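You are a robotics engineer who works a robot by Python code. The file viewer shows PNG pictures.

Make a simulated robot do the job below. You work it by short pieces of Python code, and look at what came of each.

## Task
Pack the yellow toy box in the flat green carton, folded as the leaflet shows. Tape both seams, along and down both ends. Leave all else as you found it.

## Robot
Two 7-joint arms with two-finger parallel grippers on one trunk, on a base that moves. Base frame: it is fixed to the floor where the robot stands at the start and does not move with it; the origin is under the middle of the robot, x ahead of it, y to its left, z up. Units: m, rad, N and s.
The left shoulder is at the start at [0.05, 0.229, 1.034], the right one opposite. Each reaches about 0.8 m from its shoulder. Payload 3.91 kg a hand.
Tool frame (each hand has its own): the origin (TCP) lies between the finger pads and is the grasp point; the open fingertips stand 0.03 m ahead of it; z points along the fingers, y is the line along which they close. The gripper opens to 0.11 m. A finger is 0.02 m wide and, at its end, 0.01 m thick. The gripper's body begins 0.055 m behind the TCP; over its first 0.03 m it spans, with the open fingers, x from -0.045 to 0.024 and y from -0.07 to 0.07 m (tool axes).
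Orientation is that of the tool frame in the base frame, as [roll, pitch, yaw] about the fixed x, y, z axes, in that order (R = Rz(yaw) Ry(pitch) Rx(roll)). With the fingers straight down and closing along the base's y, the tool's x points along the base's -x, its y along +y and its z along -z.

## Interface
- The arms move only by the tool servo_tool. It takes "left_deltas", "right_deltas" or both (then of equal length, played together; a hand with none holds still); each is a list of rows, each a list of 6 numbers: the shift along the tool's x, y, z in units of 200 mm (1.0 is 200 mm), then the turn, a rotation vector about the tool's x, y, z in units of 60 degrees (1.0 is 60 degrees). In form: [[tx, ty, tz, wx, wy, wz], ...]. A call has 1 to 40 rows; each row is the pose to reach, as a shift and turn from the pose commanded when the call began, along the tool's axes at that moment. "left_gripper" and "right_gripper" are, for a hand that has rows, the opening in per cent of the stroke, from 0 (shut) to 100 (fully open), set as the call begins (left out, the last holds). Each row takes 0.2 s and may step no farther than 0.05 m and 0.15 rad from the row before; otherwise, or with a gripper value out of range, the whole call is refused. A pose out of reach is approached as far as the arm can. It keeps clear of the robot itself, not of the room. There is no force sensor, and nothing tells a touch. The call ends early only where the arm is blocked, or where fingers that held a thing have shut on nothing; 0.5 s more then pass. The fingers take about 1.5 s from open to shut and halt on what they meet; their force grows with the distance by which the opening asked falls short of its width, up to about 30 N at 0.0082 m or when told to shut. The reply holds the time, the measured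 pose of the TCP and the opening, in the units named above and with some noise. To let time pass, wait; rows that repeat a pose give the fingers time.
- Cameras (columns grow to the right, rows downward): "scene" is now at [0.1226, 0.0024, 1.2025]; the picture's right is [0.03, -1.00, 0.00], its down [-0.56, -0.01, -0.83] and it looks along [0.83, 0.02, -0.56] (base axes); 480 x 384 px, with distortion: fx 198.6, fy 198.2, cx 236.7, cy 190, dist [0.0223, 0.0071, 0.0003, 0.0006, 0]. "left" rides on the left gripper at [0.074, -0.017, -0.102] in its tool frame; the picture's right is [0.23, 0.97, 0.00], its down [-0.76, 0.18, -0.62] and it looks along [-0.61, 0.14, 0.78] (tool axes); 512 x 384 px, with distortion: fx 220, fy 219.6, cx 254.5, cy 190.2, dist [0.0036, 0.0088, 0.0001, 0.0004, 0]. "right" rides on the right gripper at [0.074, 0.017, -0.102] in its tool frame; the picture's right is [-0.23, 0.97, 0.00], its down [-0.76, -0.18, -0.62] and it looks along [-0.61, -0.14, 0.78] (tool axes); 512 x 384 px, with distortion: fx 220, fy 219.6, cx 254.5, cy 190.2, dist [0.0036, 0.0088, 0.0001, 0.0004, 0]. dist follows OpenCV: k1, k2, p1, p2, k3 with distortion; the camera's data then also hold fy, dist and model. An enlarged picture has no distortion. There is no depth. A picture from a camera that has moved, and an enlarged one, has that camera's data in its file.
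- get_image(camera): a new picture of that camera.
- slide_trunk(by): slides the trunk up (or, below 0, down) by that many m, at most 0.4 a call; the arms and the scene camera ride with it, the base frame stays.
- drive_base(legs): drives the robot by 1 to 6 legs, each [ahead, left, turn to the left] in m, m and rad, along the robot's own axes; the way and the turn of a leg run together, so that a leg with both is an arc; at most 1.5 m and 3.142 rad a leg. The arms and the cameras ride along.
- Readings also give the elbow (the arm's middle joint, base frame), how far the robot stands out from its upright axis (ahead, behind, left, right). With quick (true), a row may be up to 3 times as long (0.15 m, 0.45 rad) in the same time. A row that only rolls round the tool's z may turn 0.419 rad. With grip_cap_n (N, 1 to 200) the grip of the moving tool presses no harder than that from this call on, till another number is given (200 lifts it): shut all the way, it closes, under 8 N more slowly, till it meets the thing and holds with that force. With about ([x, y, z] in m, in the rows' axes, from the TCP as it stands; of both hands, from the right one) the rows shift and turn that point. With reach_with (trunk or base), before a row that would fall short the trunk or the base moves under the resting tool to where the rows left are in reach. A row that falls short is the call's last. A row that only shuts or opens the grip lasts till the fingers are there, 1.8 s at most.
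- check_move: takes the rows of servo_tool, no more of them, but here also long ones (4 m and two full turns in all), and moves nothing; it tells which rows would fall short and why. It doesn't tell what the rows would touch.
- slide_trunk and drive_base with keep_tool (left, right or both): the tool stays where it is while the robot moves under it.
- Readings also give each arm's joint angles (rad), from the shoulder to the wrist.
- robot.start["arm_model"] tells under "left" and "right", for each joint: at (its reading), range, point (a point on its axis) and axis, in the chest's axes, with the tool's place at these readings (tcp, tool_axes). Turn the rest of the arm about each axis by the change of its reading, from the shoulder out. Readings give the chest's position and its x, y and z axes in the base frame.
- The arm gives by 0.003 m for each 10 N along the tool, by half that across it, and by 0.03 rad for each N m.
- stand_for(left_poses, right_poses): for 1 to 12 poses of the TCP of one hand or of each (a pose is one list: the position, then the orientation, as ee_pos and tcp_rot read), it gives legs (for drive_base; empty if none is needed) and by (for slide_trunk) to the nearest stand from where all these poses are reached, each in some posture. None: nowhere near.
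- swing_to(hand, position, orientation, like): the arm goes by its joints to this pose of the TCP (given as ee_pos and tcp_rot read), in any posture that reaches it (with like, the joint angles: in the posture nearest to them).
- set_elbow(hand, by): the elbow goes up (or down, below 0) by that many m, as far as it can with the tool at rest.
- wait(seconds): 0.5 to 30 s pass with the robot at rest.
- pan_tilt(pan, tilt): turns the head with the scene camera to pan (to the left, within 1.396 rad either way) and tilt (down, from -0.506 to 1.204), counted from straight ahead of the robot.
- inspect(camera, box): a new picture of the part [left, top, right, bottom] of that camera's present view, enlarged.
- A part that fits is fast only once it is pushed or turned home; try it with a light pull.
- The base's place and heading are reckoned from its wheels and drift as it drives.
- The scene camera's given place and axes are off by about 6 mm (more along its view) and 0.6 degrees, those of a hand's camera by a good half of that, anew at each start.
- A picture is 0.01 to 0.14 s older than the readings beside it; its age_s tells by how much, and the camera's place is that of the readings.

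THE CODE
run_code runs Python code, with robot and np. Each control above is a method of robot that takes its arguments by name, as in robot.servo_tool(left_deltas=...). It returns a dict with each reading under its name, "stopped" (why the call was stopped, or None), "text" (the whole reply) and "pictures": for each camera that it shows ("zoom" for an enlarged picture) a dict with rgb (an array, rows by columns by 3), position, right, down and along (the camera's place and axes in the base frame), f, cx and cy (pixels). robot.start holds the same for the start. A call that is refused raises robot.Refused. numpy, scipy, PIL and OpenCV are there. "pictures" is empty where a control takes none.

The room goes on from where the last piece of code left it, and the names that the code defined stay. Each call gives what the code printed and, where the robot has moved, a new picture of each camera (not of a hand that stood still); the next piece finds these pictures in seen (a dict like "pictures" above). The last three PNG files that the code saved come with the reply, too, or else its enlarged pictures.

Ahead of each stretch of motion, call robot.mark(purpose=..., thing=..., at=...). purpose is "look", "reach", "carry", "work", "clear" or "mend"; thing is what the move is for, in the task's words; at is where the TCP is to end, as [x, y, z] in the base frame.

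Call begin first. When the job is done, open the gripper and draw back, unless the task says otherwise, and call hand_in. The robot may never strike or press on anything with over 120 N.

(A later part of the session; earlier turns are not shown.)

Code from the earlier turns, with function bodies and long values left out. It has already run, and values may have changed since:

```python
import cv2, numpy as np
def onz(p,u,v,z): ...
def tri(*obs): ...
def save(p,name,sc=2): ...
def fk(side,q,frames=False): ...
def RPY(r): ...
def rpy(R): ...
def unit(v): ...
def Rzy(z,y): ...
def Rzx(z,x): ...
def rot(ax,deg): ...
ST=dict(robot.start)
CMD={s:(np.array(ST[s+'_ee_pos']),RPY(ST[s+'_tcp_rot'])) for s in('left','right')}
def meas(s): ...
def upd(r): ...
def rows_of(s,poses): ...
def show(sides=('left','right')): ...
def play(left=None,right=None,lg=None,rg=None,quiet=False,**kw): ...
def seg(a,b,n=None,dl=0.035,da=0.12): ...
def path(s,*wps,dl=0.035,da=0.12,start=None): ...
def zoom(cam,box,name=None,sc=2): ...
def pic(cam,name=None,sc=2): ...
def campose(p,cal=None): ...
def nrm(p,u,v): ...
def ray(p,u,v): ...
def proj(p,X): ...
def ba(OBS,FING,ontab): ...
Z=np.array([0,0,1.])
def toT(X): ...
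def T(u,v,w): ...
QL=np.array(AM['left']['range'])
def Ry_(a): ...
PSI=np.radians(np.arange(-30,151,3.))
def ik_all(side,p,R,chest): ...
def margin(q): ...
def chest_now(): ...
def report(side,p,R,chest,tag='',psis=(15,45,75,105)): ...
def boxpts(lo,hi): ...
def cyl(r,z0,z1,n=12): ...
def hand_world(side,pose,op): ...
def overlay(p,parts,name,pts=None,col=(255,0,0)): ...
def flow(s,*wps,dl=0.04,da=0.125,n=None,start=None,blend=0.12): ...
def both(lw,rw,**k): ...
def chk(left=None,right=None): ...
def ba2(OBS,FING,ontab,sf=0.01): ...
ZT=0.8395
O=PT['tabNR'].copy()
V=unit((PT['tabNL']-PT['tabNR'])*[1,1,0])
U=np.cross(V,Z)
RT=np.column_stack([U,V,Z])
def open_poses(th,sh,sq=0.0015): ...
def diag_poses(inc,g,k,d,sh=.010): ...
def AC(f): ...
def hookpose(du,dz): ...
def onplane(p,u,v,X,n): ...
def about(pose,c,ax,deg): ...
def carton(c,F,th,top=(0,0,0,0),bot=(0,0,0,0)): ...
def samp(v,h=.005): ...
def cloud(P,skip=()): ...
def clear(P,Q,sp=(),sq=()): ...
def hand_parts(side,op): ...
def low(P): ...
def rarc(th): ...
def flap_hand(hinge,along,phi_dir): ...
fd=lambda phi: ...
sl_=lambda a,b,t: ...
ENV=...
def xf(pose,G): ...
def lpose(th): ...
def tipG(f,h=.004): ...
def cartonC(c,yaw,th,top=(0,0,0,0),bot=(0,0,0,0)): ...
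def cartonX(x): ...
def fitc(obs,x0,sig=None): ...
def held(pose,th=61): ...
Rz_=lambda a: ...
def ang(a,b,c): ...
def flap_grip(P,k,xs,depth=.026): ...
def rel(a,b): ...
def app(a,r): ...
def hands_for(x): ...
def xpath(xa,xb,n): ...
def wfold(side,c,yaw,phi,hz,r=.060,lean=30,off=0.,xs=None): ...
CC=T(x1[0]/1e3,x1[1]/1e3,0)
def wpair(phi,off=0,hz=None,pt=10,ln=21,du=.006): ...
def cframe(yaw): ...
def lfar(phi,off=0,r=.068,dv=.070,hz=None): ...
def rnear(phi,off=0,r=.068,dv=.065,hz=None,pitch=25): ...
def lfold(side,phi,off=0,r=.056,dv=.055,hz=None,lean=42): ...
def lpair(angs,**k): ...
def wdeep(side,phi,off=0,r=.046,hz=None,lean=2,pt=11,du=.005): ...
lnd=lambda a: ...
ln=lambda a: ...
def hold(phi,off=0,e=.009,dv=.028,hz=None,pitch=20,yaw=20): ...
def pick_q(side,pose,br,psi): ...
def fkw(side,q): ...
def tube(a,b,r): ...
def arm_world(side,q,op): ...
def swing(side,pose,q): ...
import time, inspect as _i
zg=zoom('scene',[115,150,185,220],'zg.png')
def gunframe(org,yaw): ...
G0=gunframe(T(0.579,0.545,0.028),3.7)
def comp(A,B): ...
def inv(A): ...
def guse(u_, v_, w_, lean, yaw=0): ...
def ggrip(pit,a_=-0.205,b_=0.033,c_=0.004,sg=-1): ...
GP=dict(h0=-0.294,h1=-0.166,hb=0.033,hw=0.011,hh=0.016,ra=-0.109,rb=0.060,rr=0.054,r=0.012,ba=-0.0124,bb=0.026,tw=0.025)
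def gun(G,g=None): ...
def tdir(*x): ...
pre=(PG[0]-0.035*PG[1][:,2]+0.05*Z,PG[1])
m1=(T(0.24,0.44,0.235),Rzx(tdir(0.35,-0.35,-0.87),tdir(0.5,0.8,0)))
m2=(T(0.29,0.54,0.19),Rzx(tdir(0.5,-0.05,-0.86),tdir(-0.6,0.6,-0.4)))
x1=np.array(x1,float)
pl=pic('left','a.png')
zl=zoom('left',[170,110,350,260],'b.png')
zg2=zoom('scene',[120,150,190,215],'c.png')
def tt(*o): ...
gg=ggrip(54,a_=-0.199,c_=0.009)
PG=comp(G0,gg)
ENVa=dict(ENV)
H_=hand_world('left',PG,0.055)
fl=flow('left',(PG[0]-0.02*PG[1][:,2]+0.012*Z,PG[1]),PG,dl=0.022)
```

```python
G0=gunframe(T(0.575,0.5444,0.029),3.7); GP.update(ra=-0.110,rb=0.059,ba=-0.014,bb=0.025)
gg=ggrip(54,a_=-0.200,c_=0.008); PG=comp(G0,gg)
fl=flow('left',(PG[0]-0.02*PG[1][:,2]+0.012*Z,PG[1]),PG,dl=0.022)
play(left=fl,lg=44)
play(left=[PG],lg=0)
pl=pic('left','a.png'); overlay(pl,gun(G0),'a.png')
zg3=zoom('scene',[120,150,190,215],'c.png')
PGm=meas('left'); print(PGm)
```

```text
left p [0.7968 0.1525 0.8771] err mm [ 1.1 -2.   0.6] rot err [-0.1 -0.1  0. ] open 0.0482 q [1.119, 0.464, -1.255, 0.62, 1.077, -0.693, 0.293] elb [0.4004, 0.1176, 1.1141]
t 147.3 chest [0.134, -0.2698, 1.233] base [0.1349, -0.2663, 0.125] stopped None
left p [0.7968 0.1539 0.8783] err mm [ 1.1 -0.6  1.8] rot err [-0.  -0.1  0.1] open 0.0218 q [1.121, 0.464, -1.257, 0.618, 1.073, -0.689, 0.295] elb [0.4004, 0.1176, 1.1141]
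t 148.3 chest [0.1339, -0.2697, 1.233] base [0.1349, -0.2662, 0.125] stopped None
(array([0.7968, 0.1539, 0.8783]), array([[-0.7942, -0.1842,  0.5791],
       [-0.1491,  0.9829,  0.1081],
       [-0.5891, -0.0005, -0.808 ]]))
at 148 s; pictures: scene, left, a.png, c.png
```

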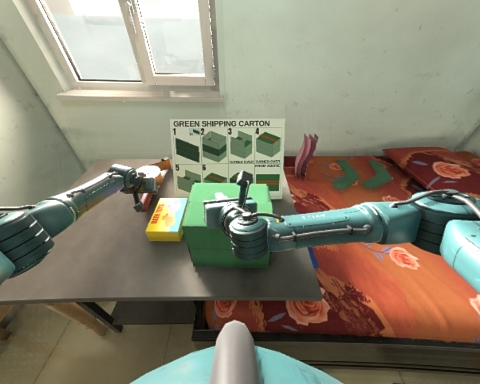

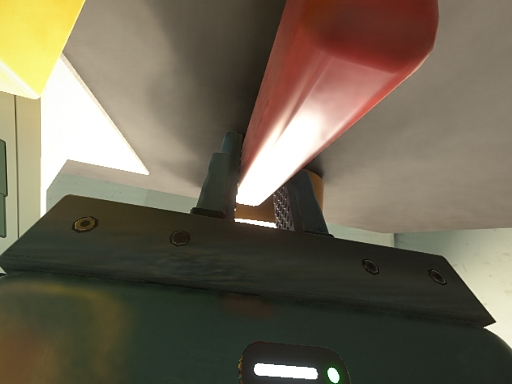

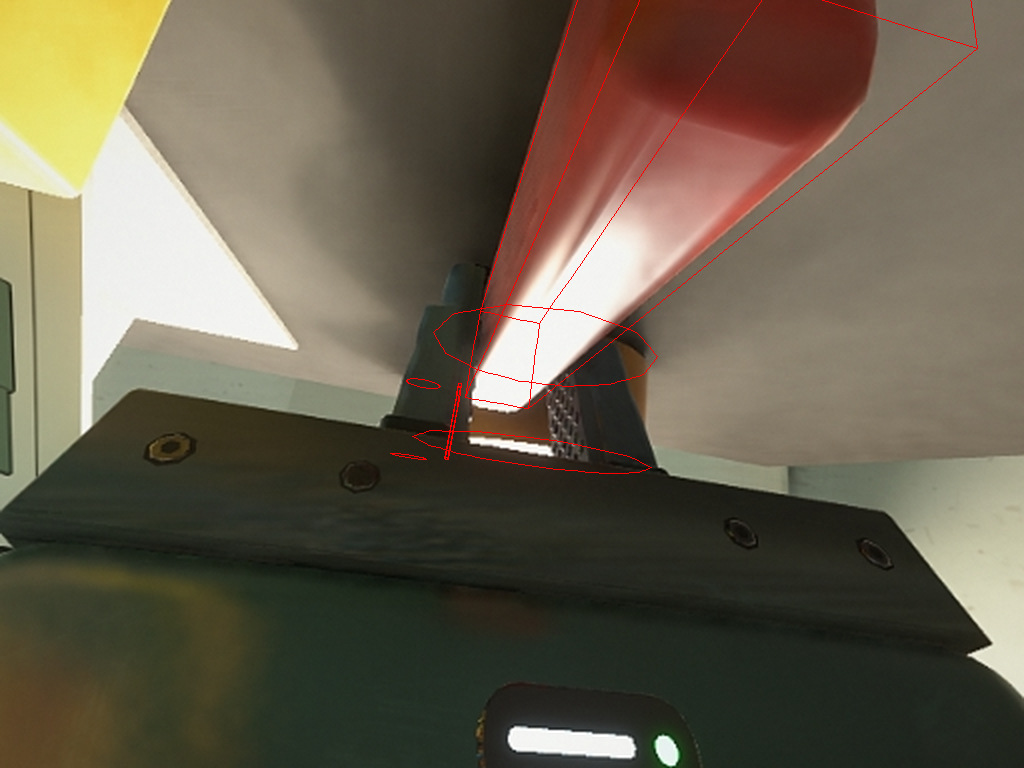

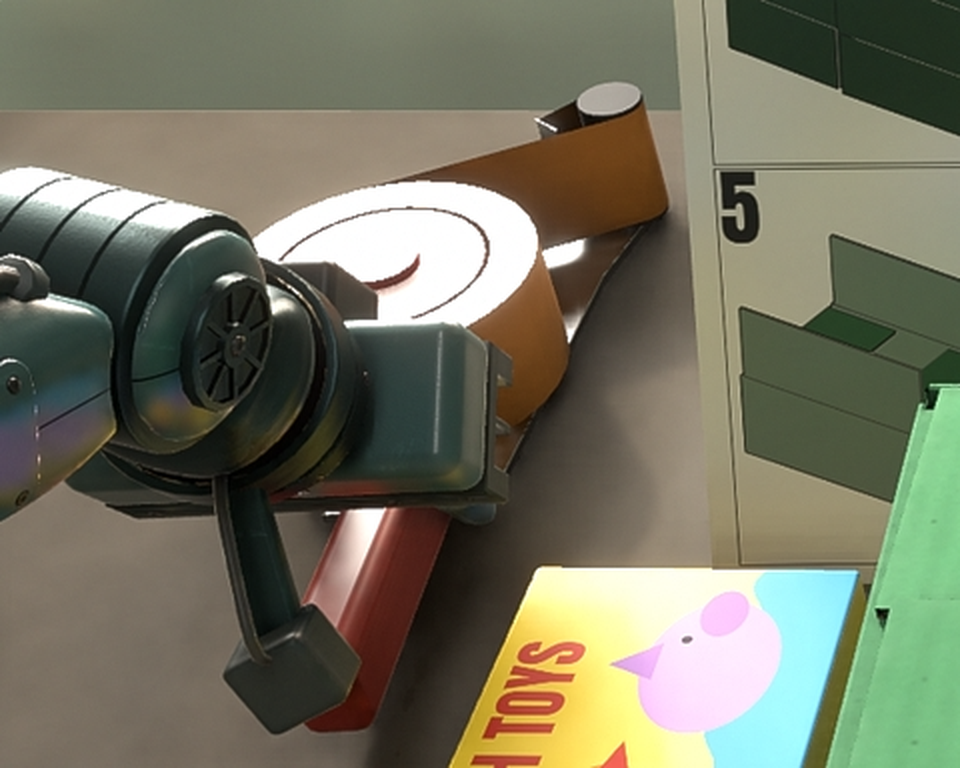

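```python
Pw=comp(guse(0.17,0.46,0.24,30),gg)
robot.mark(purpose='carry',thing='tape gun',at=list(map(float,Pw[0])))
PGc=CMD['left']
up1=(PG[0]+0.05*Z-0.01*U,PG[1])
play(left=seg(CMD['left'],up1,4))
GH=comp(inv(PGm),(G0[0]-0.0015*V,G0[1]))   # gun in hand
Gn=comp(meas('left'),GH)
pl2=pic('left','a.png'); overlay(pl2,gun(Gn),'a.png')
zg4=zoom('scene',[115,135,195,210],'c.png'); overlay(zg4,gun(Gn),'c.png')
```

```text
left p [0.7859 0.1523 0.9249] err mm [ 0.2 -1.  -1.6] rot err [-0.3  0.6 -0.1] open 0.0218 q [1.178, 0.6, -1.3, 0.88, 1.047, -0.817, 0.433] elb [0.3828, 0.1519, 1.1356]
t 149.6 chest [0.1344, -0.2696, 1.2334] base [0.1349, -0.2663, 0.125] stopped None
at 150 s; pictures: scene, left, a.png, c.png
```

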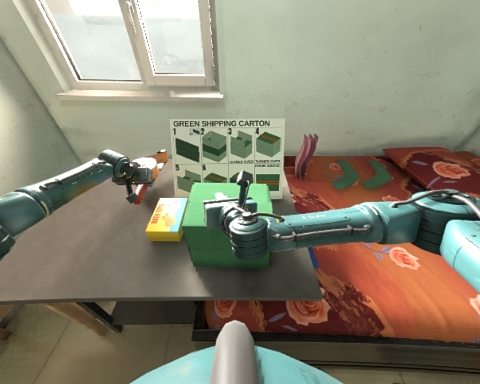

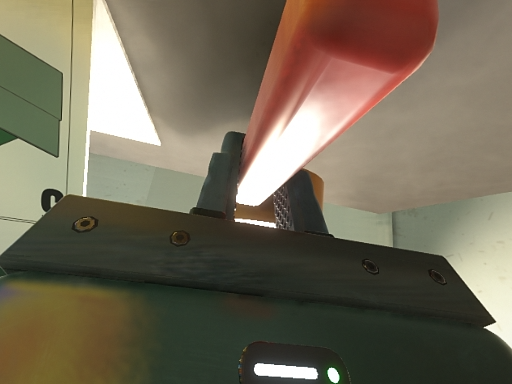

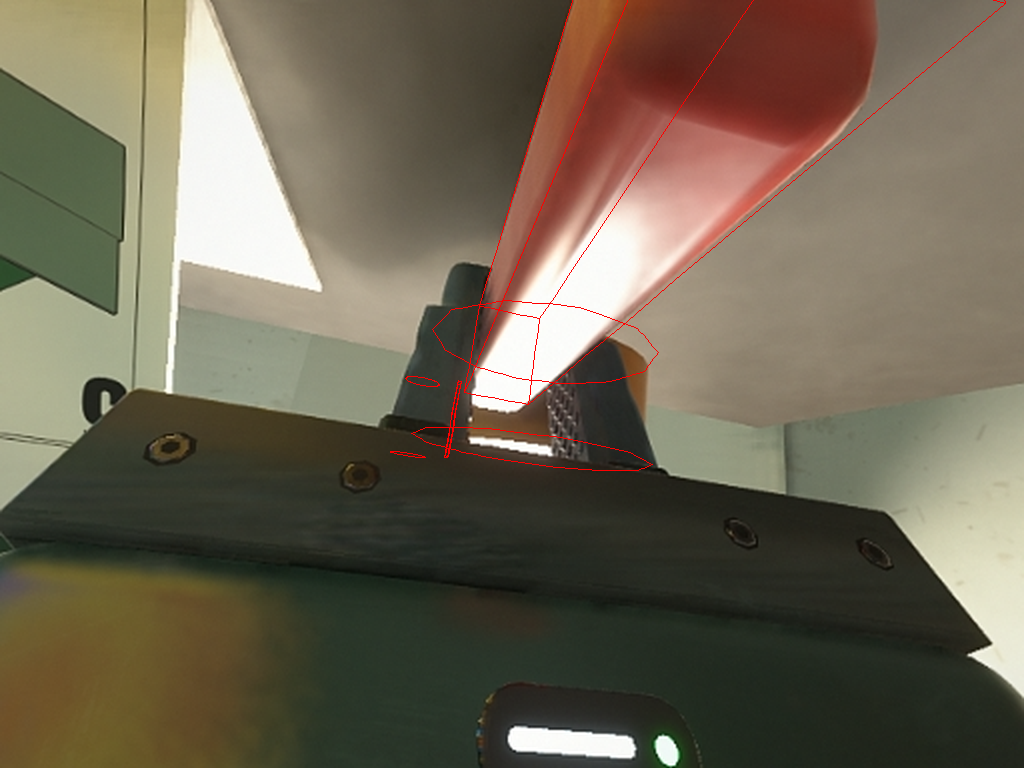

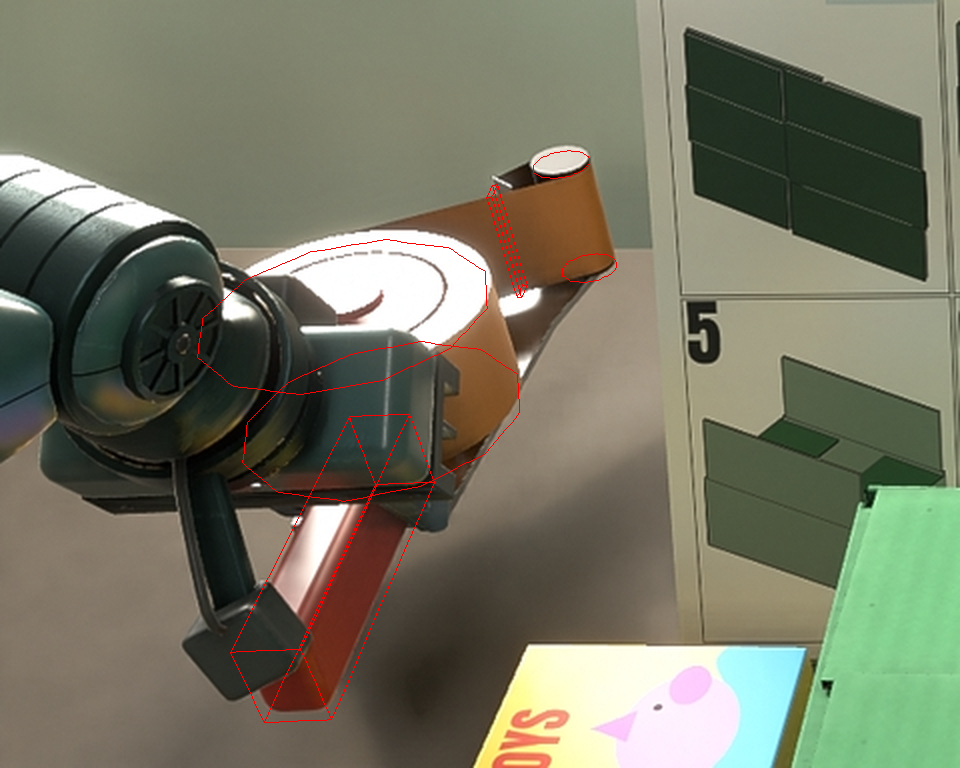

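```python
ch=chest_now(); print(ch)
o_=ik_all('left',Pw[0],Pw[1],ch); print(type(o_),[np.shape(a) for a in o_] if isinstance(o_,tuple) else np.shape(o_)); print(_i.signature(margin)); print(np.degrees(PSI[[0,-1]]))
print({k:v for k,v in ST.items() if k not in('text','pictures')})
```

```text
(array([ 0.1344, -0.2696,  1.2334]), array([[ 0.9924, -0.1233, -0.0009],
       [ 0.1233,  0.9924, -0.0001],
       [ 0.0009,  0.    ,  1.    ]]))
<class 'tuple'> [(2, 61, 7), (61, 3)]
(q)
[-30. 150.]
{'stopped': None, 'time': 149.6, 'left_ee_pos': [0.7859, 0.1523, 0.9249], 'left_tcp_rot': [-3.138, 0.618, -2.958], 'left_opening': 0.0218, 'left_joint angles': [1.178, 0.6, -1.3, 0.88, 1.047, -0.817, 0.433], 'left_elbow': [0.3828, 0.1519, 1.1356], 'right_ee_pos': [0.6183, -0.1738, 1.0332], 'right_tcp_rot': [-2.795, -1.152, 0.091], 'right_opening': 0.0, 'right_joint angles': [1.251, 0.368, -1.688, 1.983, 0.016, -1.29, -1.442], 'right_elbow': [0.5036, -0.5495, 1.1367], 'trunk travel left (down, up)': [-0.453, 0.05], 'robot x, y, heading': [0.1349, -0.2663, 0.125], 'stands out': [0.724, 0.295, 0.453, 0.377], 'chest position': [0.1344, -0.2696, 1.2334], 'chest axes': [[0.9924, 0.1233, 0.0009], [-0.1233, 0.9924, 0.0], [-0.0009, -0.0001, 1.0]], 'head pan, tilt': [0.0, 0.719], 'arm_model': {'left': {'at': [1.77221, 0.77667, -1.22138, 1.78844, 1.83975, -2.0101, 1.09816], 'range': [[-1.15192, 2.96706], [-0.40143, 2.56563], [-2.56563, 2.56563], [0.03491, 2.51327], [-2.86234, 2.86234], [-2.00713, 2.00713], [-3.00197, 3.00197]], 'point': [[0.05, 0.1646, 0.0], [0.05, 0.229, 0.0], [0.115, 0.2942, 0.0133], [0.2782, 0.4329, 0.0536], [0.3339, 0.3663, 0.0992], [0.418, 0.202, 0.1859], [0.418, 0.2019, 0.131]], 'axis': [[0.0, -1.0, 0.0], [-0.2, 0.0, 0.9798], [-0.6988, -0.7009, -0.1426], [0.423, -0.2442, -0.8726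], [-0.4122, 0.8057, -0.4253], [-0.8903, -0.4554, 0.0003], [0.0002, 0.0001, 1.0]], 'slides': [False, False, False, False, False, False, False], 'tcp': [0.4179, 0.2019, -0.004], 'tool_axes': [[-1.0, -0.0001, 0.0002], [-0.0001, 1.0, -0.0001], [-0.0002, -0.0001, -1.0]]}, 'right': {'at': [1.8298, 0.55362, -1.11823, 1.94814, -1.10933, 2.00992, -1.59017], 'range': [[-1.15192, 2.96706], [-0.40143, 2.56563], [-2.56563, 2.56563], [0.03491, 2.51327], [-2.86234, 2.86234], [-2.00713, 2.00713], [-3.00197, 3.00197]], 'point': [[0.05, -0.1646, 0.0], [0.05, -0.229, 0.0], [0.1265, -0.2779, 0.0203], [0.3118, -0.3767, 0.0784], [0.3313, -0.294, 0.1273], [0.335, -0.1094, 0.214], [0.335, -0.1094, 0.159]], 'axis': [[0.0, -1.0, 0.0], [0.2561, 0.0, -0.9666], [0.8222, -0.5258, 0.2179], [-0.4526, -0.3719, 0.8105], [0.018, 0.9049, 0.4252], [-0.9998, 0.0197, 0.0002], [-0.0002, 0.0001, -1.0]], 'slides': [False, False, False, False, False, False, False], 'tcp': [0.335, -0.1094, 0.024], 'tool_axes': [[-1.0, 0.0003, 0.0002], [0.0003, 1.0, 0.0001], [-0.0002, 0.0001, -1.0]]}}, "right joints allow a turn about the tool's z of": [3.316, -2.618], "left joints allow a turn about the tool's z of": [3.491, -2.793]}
at 150 s; pictures: none, as the robot has not moved
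```

```python
def chest_at(du,dv,dh,dz=0,c0=None):
    c0=c0 or chest_now(); return (c0[0]+du*U+dv*V+dz*Z,rot(Z,dh)@c0[1])
def bestm(side,pose,ch,br=0,pr=(20,110)):
    o_=ik_all(side,pose[0],pose[1],ch)
    if o_ is None or o_[0] is None: return -1,0
    q_=o_[0][br]
    m_=np.minimum(q_-QL[:,0],QL[:,1]-q_).min(1); m_=np.where(np.isnan(m_),-1,m_)
    d_=np.degrees(PSI); m_=np.where((d_>=pr[0])&(d_<=pr[1]),m_,-1)
    j_=np.argmax(m_); return round(float(m_[j_]),2),int(round(d_[j_]))
HG_=inv(GH)
LP=[comp(guse(0.17,*a_),HG_) for a_ in [(0.10,0.12,-20),(0.113,0.186,-15),(0.24,0.186,0),(0.35,0.186,15),(0.365,0.17,60),(0.365,0.10,75),(0.375,0.10,25)]]
RP=[CMD['right'],(T(0.085,0.24,0.19),Rzx(tdir(0.9,0,-0.42),Z))]
for dh in (0,-10,-20):
  for du in (0,-0.05):
    for dv in (0,-0.06,-0.12,-0.18):
        c_=chest_at(du,dv,dh)
        print(dh,du,dv,[bestm('left',p_,c_) for p_ in LP],'R',[bestm('right',p_,c_,pr=(0,70)) for p_ in RP])
```

```text
0 0 0 [(-0.2, 90), (-0.05, 90), (0.61, 108), (0.31, 57), (0.41, 21), (0.66, 93), (0.24, 21)] R [(0.54, 42), (0.41, 42)]
0 0 -0.06 [(0.04, 90), (0.17, 90), (0.5, 96), (0.3, 48), (0.55, 42), (0.44, 93), (0.28, 21)] R [(0.54, 69), (0.31, 51)]
0 0 -0.12 [(0.23, 102), (0.35, 102), (0.39, 84), (0.33, 45), (0.36, 30), (0.28, 93), (0.36, 27)] R [(0.35, 69), (0.2, 69)]
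0 0 -0.18 [(0.3, 108), (0.44, 108), (0.33, 72), (0.39, 48), (0.21, 21), (0.24, 96), (0.48, 66)] R [(0.16, 69), (0.01, 69)]
0 -0.05 0 [(-0.28, 90), (-0.09, 90), (0.62, 102), (0.5, 63), (0.59, 21), (0.65, 96), (0.43, 21)] R [(0.7, 69), (0.45, 45)]
0 -0.05 -0.06 [(0.01, 90), (0.15, 90), (0.67, 105), (0.48, 57), (0.52, 48), (0.46, 99), (0.47, 30)] R [(0.53, 69), (0.36, 57)]
0 -0.05 -0.12 [(0.23, 90), (0.35, 93), (0.57, 90), (0.51, 54), (0.32, 33), (0.34, 102), (0.54, 51)] R [(0.34, 69), (0.22, 69)]
0 -0.05 -0.18 [(0.4, 108), (0.52, 108), (0.51, 78), (0.57, 60), (0.16, 24), (0.35, 105), (0.61, 108)] R [(0.15, 69), (0.03, 69)]
-10 0 0 [(0.03, 90), (0.17, 90), (0.49, 108), (0.17, 54), (0.31, 21), (0.58, 87), (0.1, 21)] R [(0.55, 69), (0.38, 57)]
-10 0 -0.06 [(0.22, 108), (0.33, 108), (0.35, 93), (0.16, 48), (0.46, 21), (0.74, 99), (0.16, 21)] R [(0.36, 69), (0.24, 69)]
-10 0 -0.12 [(0.21, 108), (0.33, 108), (0.25, 81), (0.2, 45), (0.35, 21), (0.75, 105), (0.26, 21)] R [(0.18, 69), (0.06, 69)]
-10 0 -0.18 [(0.21, 108), (0.35, 108), (0.18, 69), (0.29, 48), (0.2, 21), (0.61, 102), (0.39, 60)] R [(-0.02, 69), (-0.14, 69)]
-10 -0.05 0 [(0.02, 90), (0.16, 90), (0.61, 108), (0.35, 60), (0.47, 21), (0.73, 90), (0.28, 21)] R [(0.51, 69), (0.43, 69)]
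-10 -0.05 -0.06 [(0.25, 96), (0.36, 105), (0.51, 99), (0.34, 54), (0.5, 42), (0.7, 99), (0.33, 21)] R [(0.33, 69), (0.25, 69)]
-10 -0.05 -0.12 [(0.32, 108), (0.41, 108), (0.41, 84), (0.37, 51), (0.32, 27), (0.61, 102), (0.42, 39)] R [(0.14, 69), (0.06, 69)]
-10 -0.05 -0.18 [(0.32, 108), (0.43, 108), (0.36, 75), (0.45, 54), (0.17, 21), (0.29, 102), (0.55, 96)] R [(-0.07, 69), (-0.15, 69)]
-20 0 0 [(0.19, 108), (0.24, 108), (0.35, 102), (0.04, 54), (0.25, 21), (0.53, 75), (-0.01, 21)] R [(0.37, 69), (0.3, 69)]
-20 0 -0.06 [(0.14, 108), (0.23, 108), (0.21, 90), (0.05, 48), (0.41, 21), (0.65, 90), (0.06, 21)] R [(0.19, 69), (0.11, 69)]
-20 0 -0.12 [(0.12, 108), (0.23, 108), (0.11, 78), (0.11, 51), (0.32, 105), (0.67, 90), (0.19, 21)] R [(0.01, 69), (-0.07, 69)]
-20 0 -0.18 [(0.13, 108), (0.25, 108), (0.05, 66), (0.21, 57), (0.36, 108), (0.73, 87), (0.33, 90)] R [(-0.2, 69), (-0.27, 69)]
-20 -0.05 0 [(0.26, 105), (0.33, 108), (0.49, 108), (0.21, 57), (0.39, 21), (0.66, 84), (0.16, 21)] R [(0.32, 69), (0.27, 69)]
-20 -0.05 -0.06 [(0.25, 108), (0.31, 108), (0.36, 93), (0.22, 51), (0.45, 30), (0.74, 90), (0.23, 21)] R [(0.14, 69), (0.09, 69)]
-20 -0.05 -0.12 [(0.23, 108), (0.32, 108), (0.27, 81), (0.27, 51), (0.29, 21), (0.75, 96), (0.34, 33)] R [(-0.06, 69), (-0.1, 69)]
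-20 -0.05 -0.18 [(0.24, 108), (0.34, 108), (0.22, 69), (0.36, 57), (0.19, 108), (0.77, 99), (0.42, 93)] R [(-0.29, 69), (-0.32, 69)]
at 150 s; pictures: none, as the robot has not moved
```

```python
def gunP(G):
    P=gun(G)
    P['plate']=G[0]+boxpts([-0.176,0.005,-0.029],[-0.02,0.077,-0.027])@G[1].T
    P['tape']=G[0]+boxpts([-0.06,-0.005,-0.025],[-0.01,0.06,0.025])@G[1].T
    return P
Pw=comp(guse(0.21,0.40,0.25,25),HG_)
Pm=comp(guse(0.21,0.40,0.25,70),HG_)
l_=CMD['left']
m1=(T(0.29,0.595,0.20),sl_(l_[1],Pm[1],0.15))
m2=(T(0.22,0.60,0.33),sl_(l_[1],Pm[1],0.7))
fl=flow('left',m1,m2,Pw,dl=0.035,da=0.11)
print(len(fl),chk(left=fl))
ENVa=dict(ENV); ENVa.update({'c_'+k:v for k,v in cartonX(x1).items()}); ENVa.update({'R_'+k:v for k,v in hand_world('right',meas('right'),0).items()})
for p_ in fl[::3]+[Pw]:
    Gn=comp(p_,GH); print(np.round(toT(p_[0]),3),np.round(toT(Gn[0]),3),clear(gunP(Gn),ENVa),bestm('left',p_,ch))
```

```text
every row is in reach
30 True
[0.354 0.568 0.101] [0.554 0.542 0.094] 58 handle/toy (0.97, 54)
[0.301 0.59  0.183] [0.494 0.531 0.19 ] 49 roller/leaf (1.03, 75)
[0.276 0.596 0.226] [0.452 0.498 0.241] 26 roller/leaf (0.83, 45)
[0.259 0.597 0.258] [0.409 0.463 0.271] 51 roller/leaf (0.71, 21)
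[0.242 0.598 0.29 ] [0.36  0.435 0.291] >60 (0.63, 21)
[0.224 0.6   0.322] [0.308 0.417 0.301] >60 (0.6, 21)
[0.216 0.574 0.351] [0.274 0.392 0.284] >60 (0.56, 21)
[0.212 0.539 0.378] [0.248 0.377 0.262] >60 (0.52, 24)
[0.207 0.504 0.405] [0.228 0.379 0.248] >60 (0.51, 36)
[0.202 0.469 0.432] [0.214 0.392 0.246] >60 (0.52, 51)
[0.2   0.454 0.445] [0.21 0.4  0.25] >60 (0.53, 57)
at 150 s; pictures: scene
```

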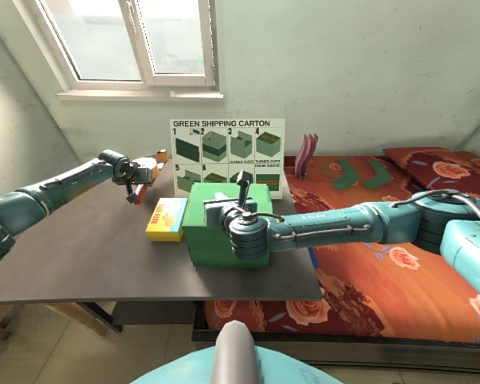

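```python
m1=(T(0.27,0.605,0.20),sl_(l_[1],Pm[1],0.12))
m2=(T(0.21,0.605,0.33),sl_(l_[1],Pm[1],0.68))
fl=flow('left',m1,m2,Pw,dl=0.035,da=0.11)
print([clear(gunP(comp(p_,GH)),{'leaf':ENV['leaf']}) for p_ in fl[2:12]])
if chk(left=fl): play(left=fl)
Gn=comp(meas('left'),GH)
ps=pic('scene'); uv=np.array(proj(ps,Gn[0])).ravel(); print(uv)
pr=pic('right','b.png')
```

```text
['>60', '>60', '>60', '56 roller/leaf', '49 roller/leaf', '45 roller/leaf', '46 roller/leaf', '56 roller/leaf', '>60', '>60']
every row is in reach
left p [0.6373 0.0224 1.2848] err mm [ 0.4 -1.5  0.8] rot err [-0.2 -0.1  0. ] open 0.0218 q [1.775, 1.082, -1.297, 1.979, 1.244, -1.126, -1.929] elb [0.2786, 0.2451, 1.2688]
t 156.3 chest [0.1344, -0.2697, 1.2332] base [0.1349, -0.2662, 0.125] stopped None
[334.5443 339.0892]
at 156 s; pictures: scene, left, b.png
```

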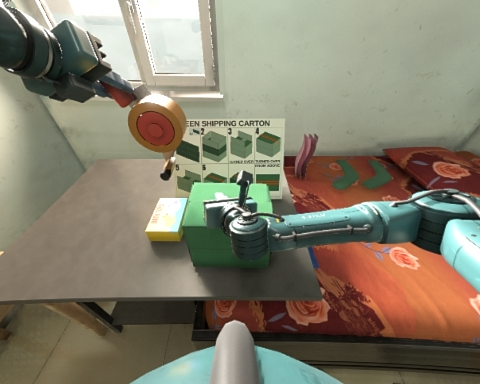

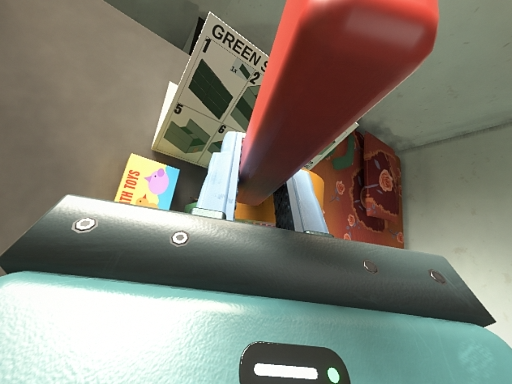

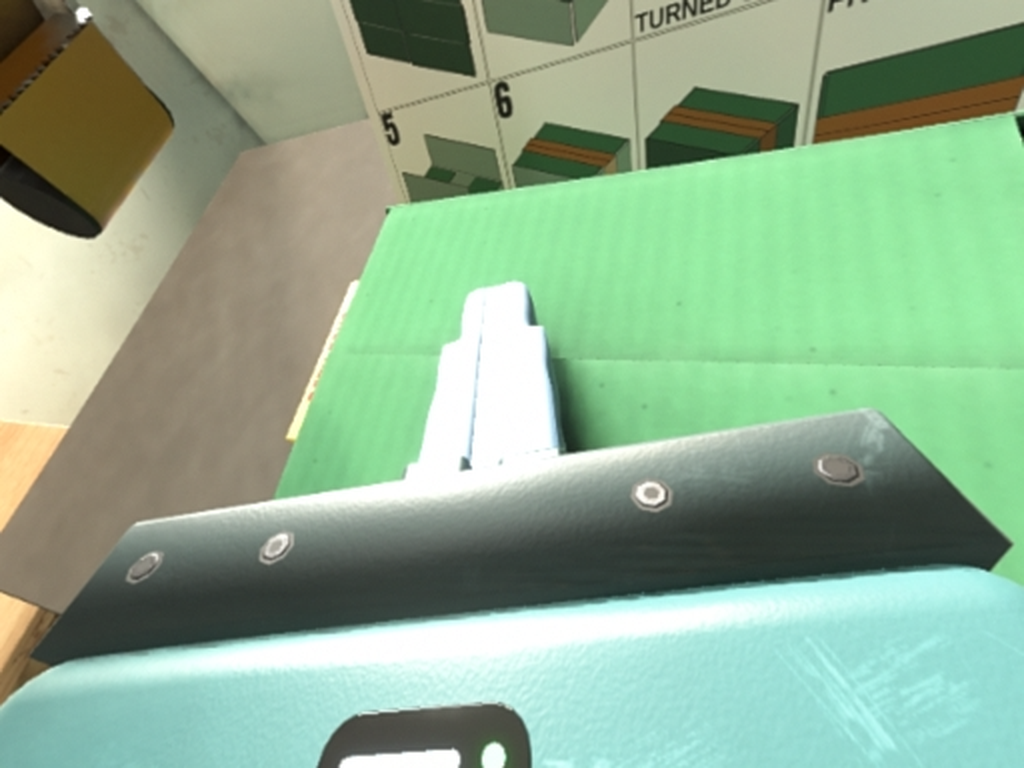

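```python
za=zoom('scene',[135,135,200,190],'a.png')
zb=zoom('scene',[90,75,220,190],'b.png'); overlay(zb,gun(Gn),'b.png')
zc=zoom('right',[0,0,160,130],'c.png'); overlay(zc,gun(Gn),'c.png')
```

```text
at 156 s; pictures: a.png, b.png, c.png
```

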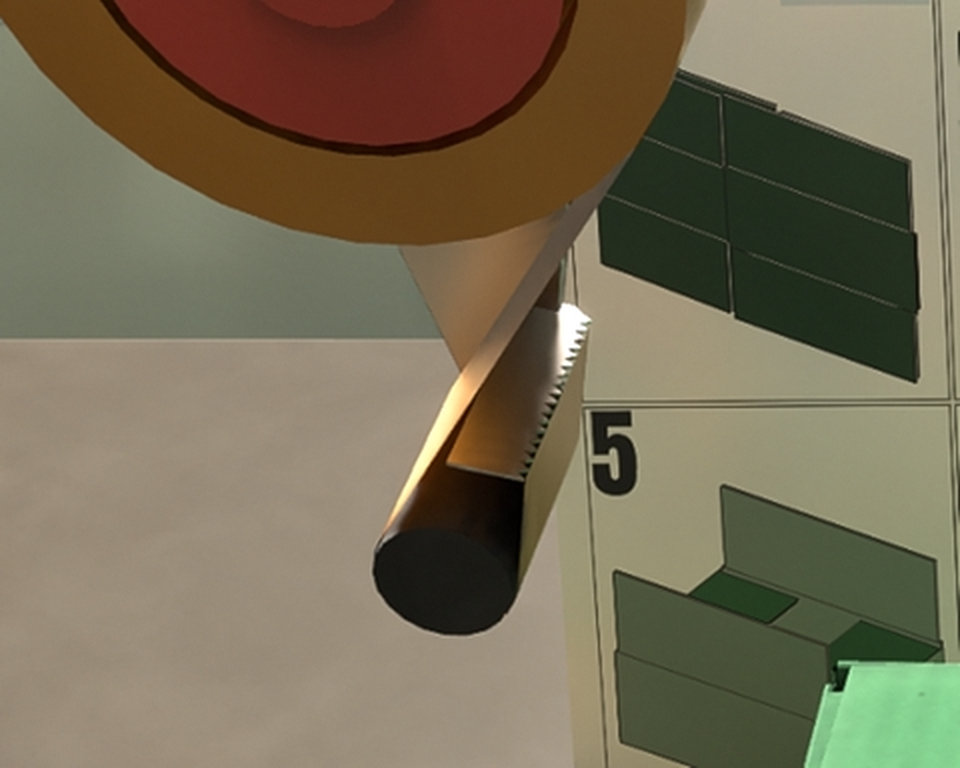

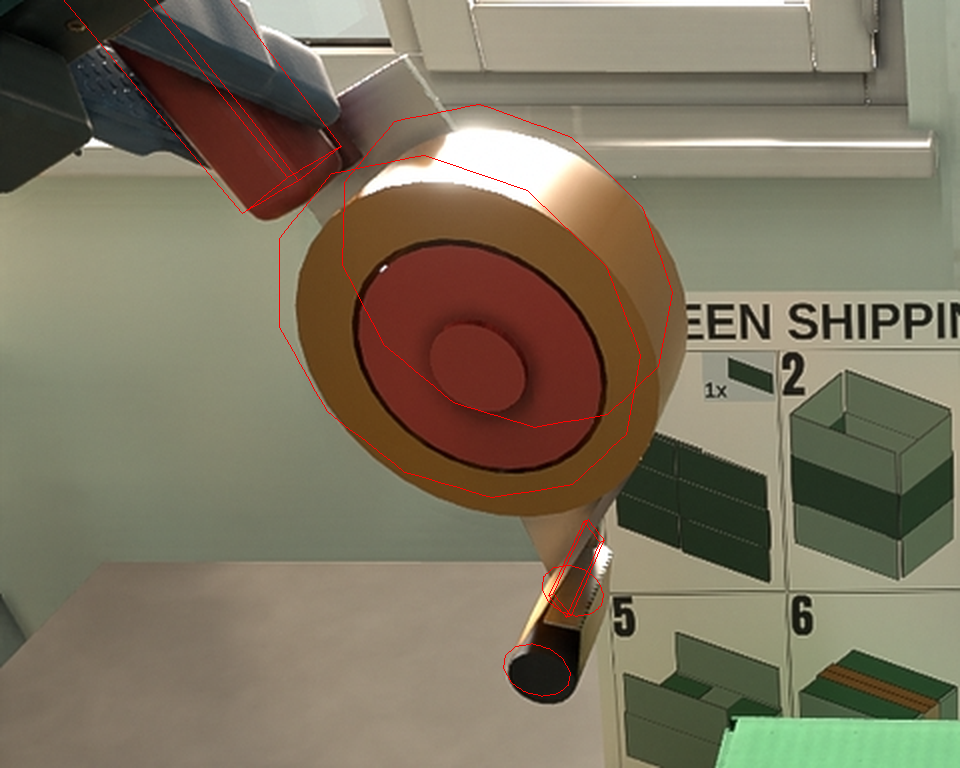

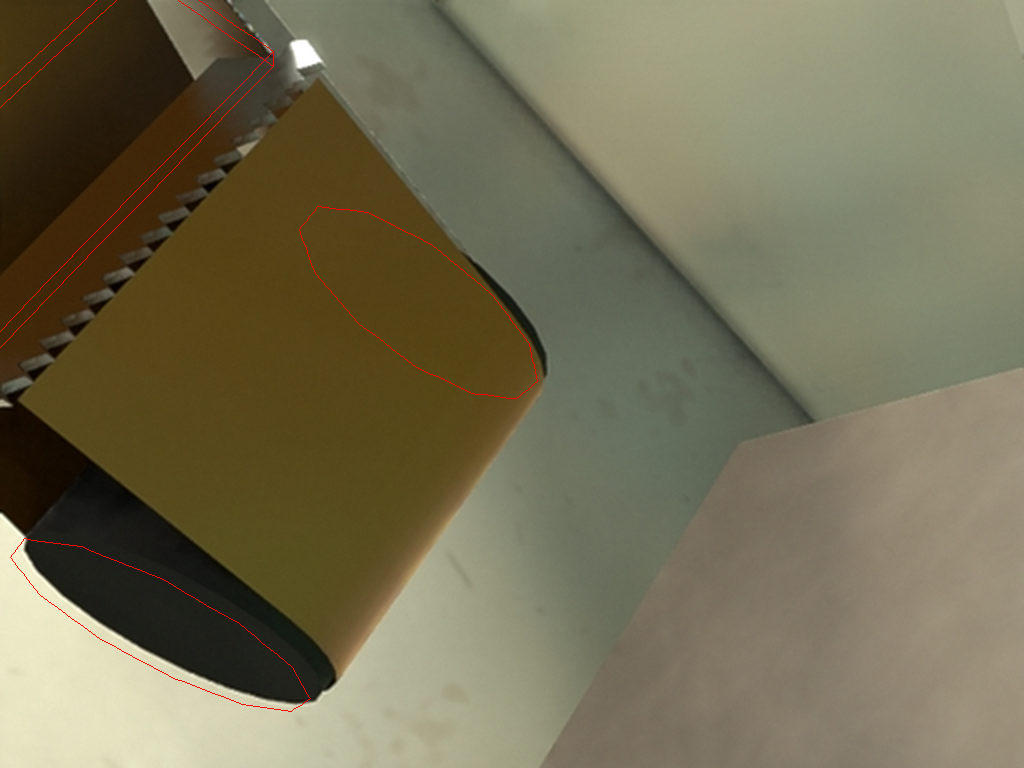

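```python
def inG(X_): return np.round(Gn[1].T@(X_-Gn[0]),4)
for nm_,p_,u_,v_,c_ in [('roller',za,446,581,.026),('rl',za,373,570,.026),('rr',za,519,592,.026),('blade',za,524,480,.026),('bback',za,447,464,.026),('bfar',za,592,321,-.026),('hub',zb,477,367,.031),('ring',zb,480,356,.025),('rollL',zb,296,310,.025),('rollB',zb,530,516,.025)]:
    print(nm_,inG(onplane(p_,u_,v_,Gn[0]+c_*Gn[1][:,2],Gn[1][:,2])))
for nm_,o_ in dict(roller=[(za,446,581),(zc,172,625)],blade=[(za,524,480),(zc,8,403)],bfar=[(za,592,321),(zc,323,68)]).items():
    X_,e_=tt(*o_); print(nm_,inG(X_),e_)
```

```text
roller [ 0.0038 -0.0003  0.026 ]
rl [-0.0037 -0.0103  0.026 ]
rr [0.0113 0.0099 0.026 ]
blade [-0.008   0.0258  0.026 ]
bback [-0.0163  0.0159  0.026 ]
bfar [-0.0075  0.0251 -0.026 ]
hub [-0.1029  0.0612  0.031 ]
ring [-0.1039  0.061   0.025 ]
rollL [-0.1389  0.0207  0.025 ]
rollB [-0.0525  0.0387  0.025 ]
roller [0.0016 0.002  0.0272] ([0.0016, 0.0016],)
blade [-0.0092  0.0268  0.0252] ([0.0017, 0.0017],)
bfar [-0.0093  0.0275 -0.0242] ([0.0014, 0.0014],)
at 156 s; pictures: none, as the robot has not moved
```

```python
GH=comp(GH,(np.array([0.003,0.0005,0.0005]),np.eye(3))); HG_=inv(GH)
GP.update(ra=-0.107,rb=0.061,rr=0.0545,ba=-0.0115,bb=0.0257)
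def gun(G,g=None):
    g=g or GP; P={}
    P['handle']=boxpts([g['h0'],g['hb']-g['hw'],-g['hh']],[g['h1'],g['hb']+g['hw'],g['hh']])
    P['roll']=cyl(g['rr'],-0.025,0.025,24)+np.array([g['ra'],g['rb'],0])
    P['hub']=cyl(0.014,0.025,0.031)+np.array([g['ra'],g['rb'],0])
    P['roller']=cyl(0.012,-0.026,0.026)
    P['blade']=boxpts([-0.013,-0.0005,-0.026],[0,0.0005,0.026])@rot(np.array([0,0,1.]),50).T+np.array([g['ba'],g['bb'],0])
    return {k:G[0]+np.asarray(v)@G[1].T for k,v in P.items()}
RH=hand_world('right',meas('right'),0)
for k_ in ('cam','rail','f+tip','f-tip'): 
    a_=np.array([toT(x_) for x_ in RH[k_]]); print(k_,np.round(a_.min(0),3),np.round(a_.max(0),3))
Gn=comp(meas('left'),GH)
for f_ in (0.5,1): print(clear(gunP((Gn[0]+f_*(-0.03*U-0.11*V),Gn[1])),RH))
for a_ in [(0.11,0.12,-10),(0.115,0.186,-10),(0.16,0.186,-5),(0.2,0.186,0),(0.23,0.186,0)]:
    G_=guse(0.17,*a_); print(a_,clear(gunP(G_),RH),clear(hand_world('left',comp(G_,HG_),0.022),RH))
```

```text
cam [0.08  0.188 0.284] [0.122 0.225 0.328]
rail [0.067 0.182 0.185] [0.136 0.295 0.252]
f+tip [0.162 0.252 0.172] [0.191 0.269 0.199]
f-tip [0.159 0.262 0.173] [0.188 0.279 0.201]
>60
30 roller/f-
(0.11, 0.12, -10) >60 >60
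(0.115, 0.186, -10) >60 >60
(0.16, 0.186, -5) 28 tape/rail >60
(0.2, 0.186, 0) 8 tape/rail >60
(0.23, 0.186, 0) 0 roller/f+ >60
at 156 s; pictures: none, as the robot has not moved
```

```python
Pst=comp(guse(0.17,0.095,0.12,-12),HG_)
robot.mark(purpose='carry',thing='tape gun',at=list(map(float,Pst[0])))
mL=meas('left'); mR=meas('right'); oL_=comp(inv(mL),CMD['left']); pr0=pic('right')
r=robot.drive_base(legs=[[-0.03,-0.11,0]],keep_tool='right'); upd(r); print(r['stopped'], r['text'][:300])
CMD['left']=comp(meas('left'),oL_)
show(); print(np.round((meas('right')[0]-mR[0])*1000,1))
pr=pic('right','b.png'); zs=zoom('scene',[110,110,310,270],'c.png')
```

```text
None time: 159.1
left_ee_pos: [0.6201, -0.0881, 1.2844]
left_tcp_rot: [2.471, -0.821, 0.648]
left_opening: 0.0218
left_joint angles: [1.775, 1.082, -1.297, 1.979, 1.243, -1.129, -1.932]
left_elbow: [0.264, 0.1347, 1.2699]
right_ee_pos: [0.6172, -0.1713, 1.0323]
right_tcp_rot: [-2.795, -1.153, 0.09]
right
left p [ 0.6201 -0.0881  1.2844] err mm [ 0.4 -1.5  0.8] rot err [-0.2 -0.1  0. ] open 0.0218 q [1.775, 1.082, -1.297, 1.979, 1.243, -1.129, -1.932] elb [0.264, 0.1347, 1.2699]
right p [ 0.6172 -0.1713  1.0323] err mm [0.3 1.7 7.5] rot err [-0.1 -0.1 -0.3] open 0.0 q [1.248, 0.01, -1.648, 1.578, 0.066, -1.244, -1.478] elb [0.4844, -0.5486, 1.1341]
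t 159.1 chest [0.1176, -0.3811, 1.2322] base [0.1186, -0.3796, 0.127] stopped None
[-1.2  2.4 -0.9]
at 159 s; pictures: scene, left, b.png, c.png
```

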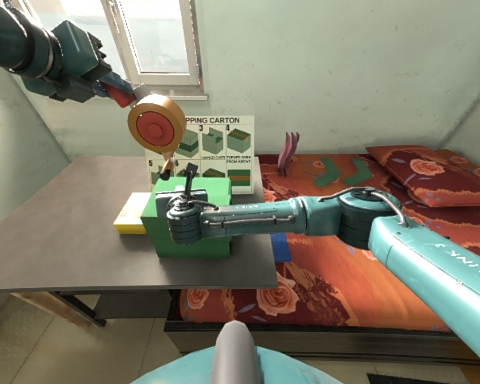

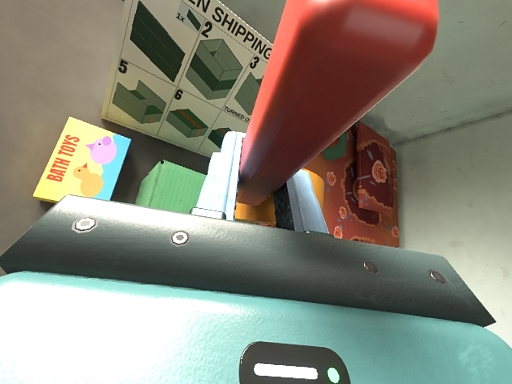

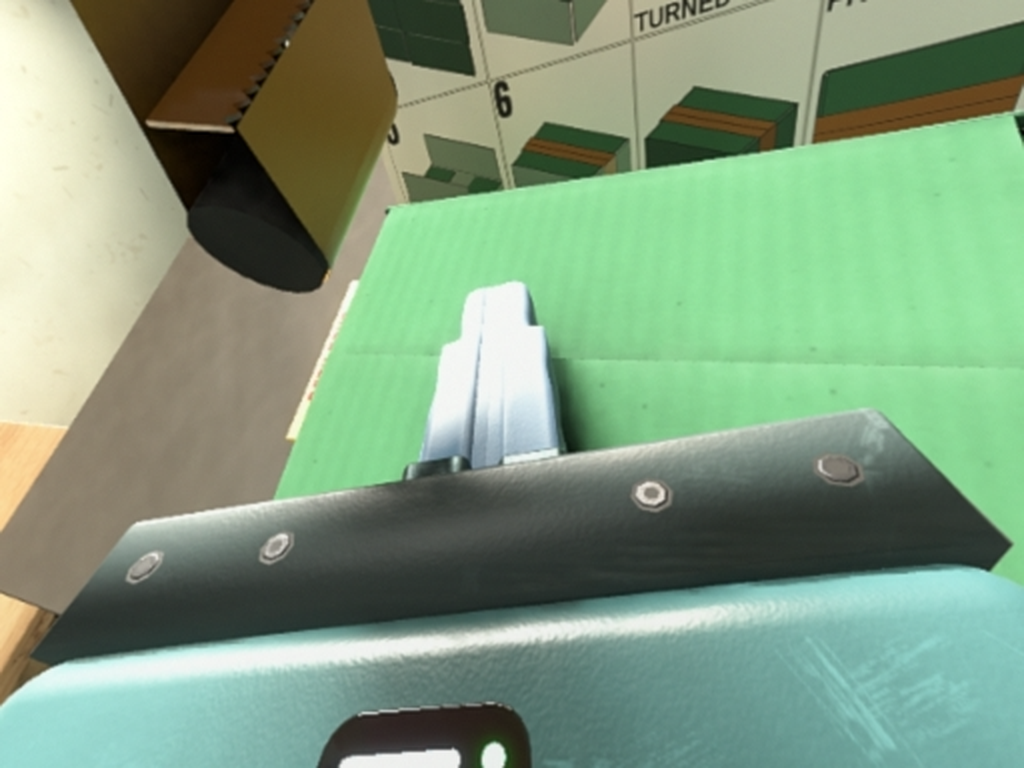

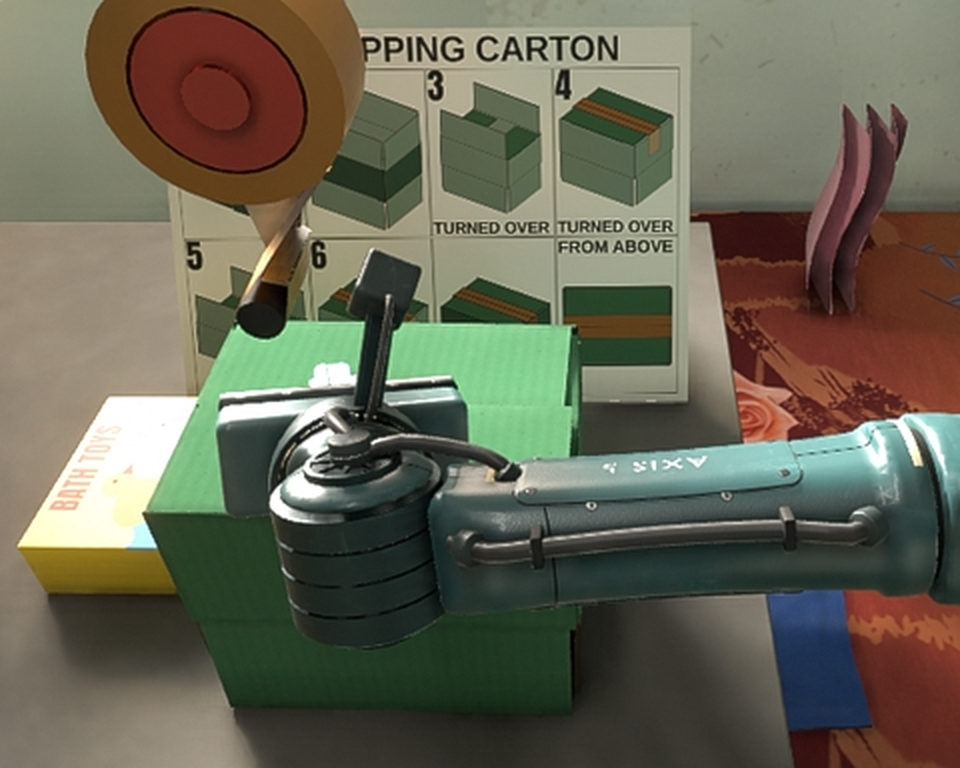

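```python
def shift_world(d):
    global O,G0,PG,PGc,CC,ZT
    O=O+d; ZT=ZT+d[2]; G0=(G0[0]+d,G0[1]); PG=(PG[0]+d,PG[1]); PGc=(PGc[0]+d,PGc[1]); CC=CC+d
    for k in ENV: ENV[k]=ENV[k]+d
print(T(0,0,0)); shift_world(np.array([-0.0012,0.0024,-0.0005])); print(T(0,0,0))
za=zoom('scene',[195,165,265,225],'a.png'); overlay(za,{k:v for k,v in cartonX(x1).items()},'b.png')
overlay(pr,{**cartonX(x1),**gun(comp(meas('left'),GH))},'c.png')
print(np.round(toT(np.array(za['position'])),3))
```

```text
[ 0.4919 -0.4502  0.8395]
[ 0.4907 -0.4478  0.839 ]
[-0.245  0.111  0.551]
at 159 s; pictures: a.png, b.png, c.png
```

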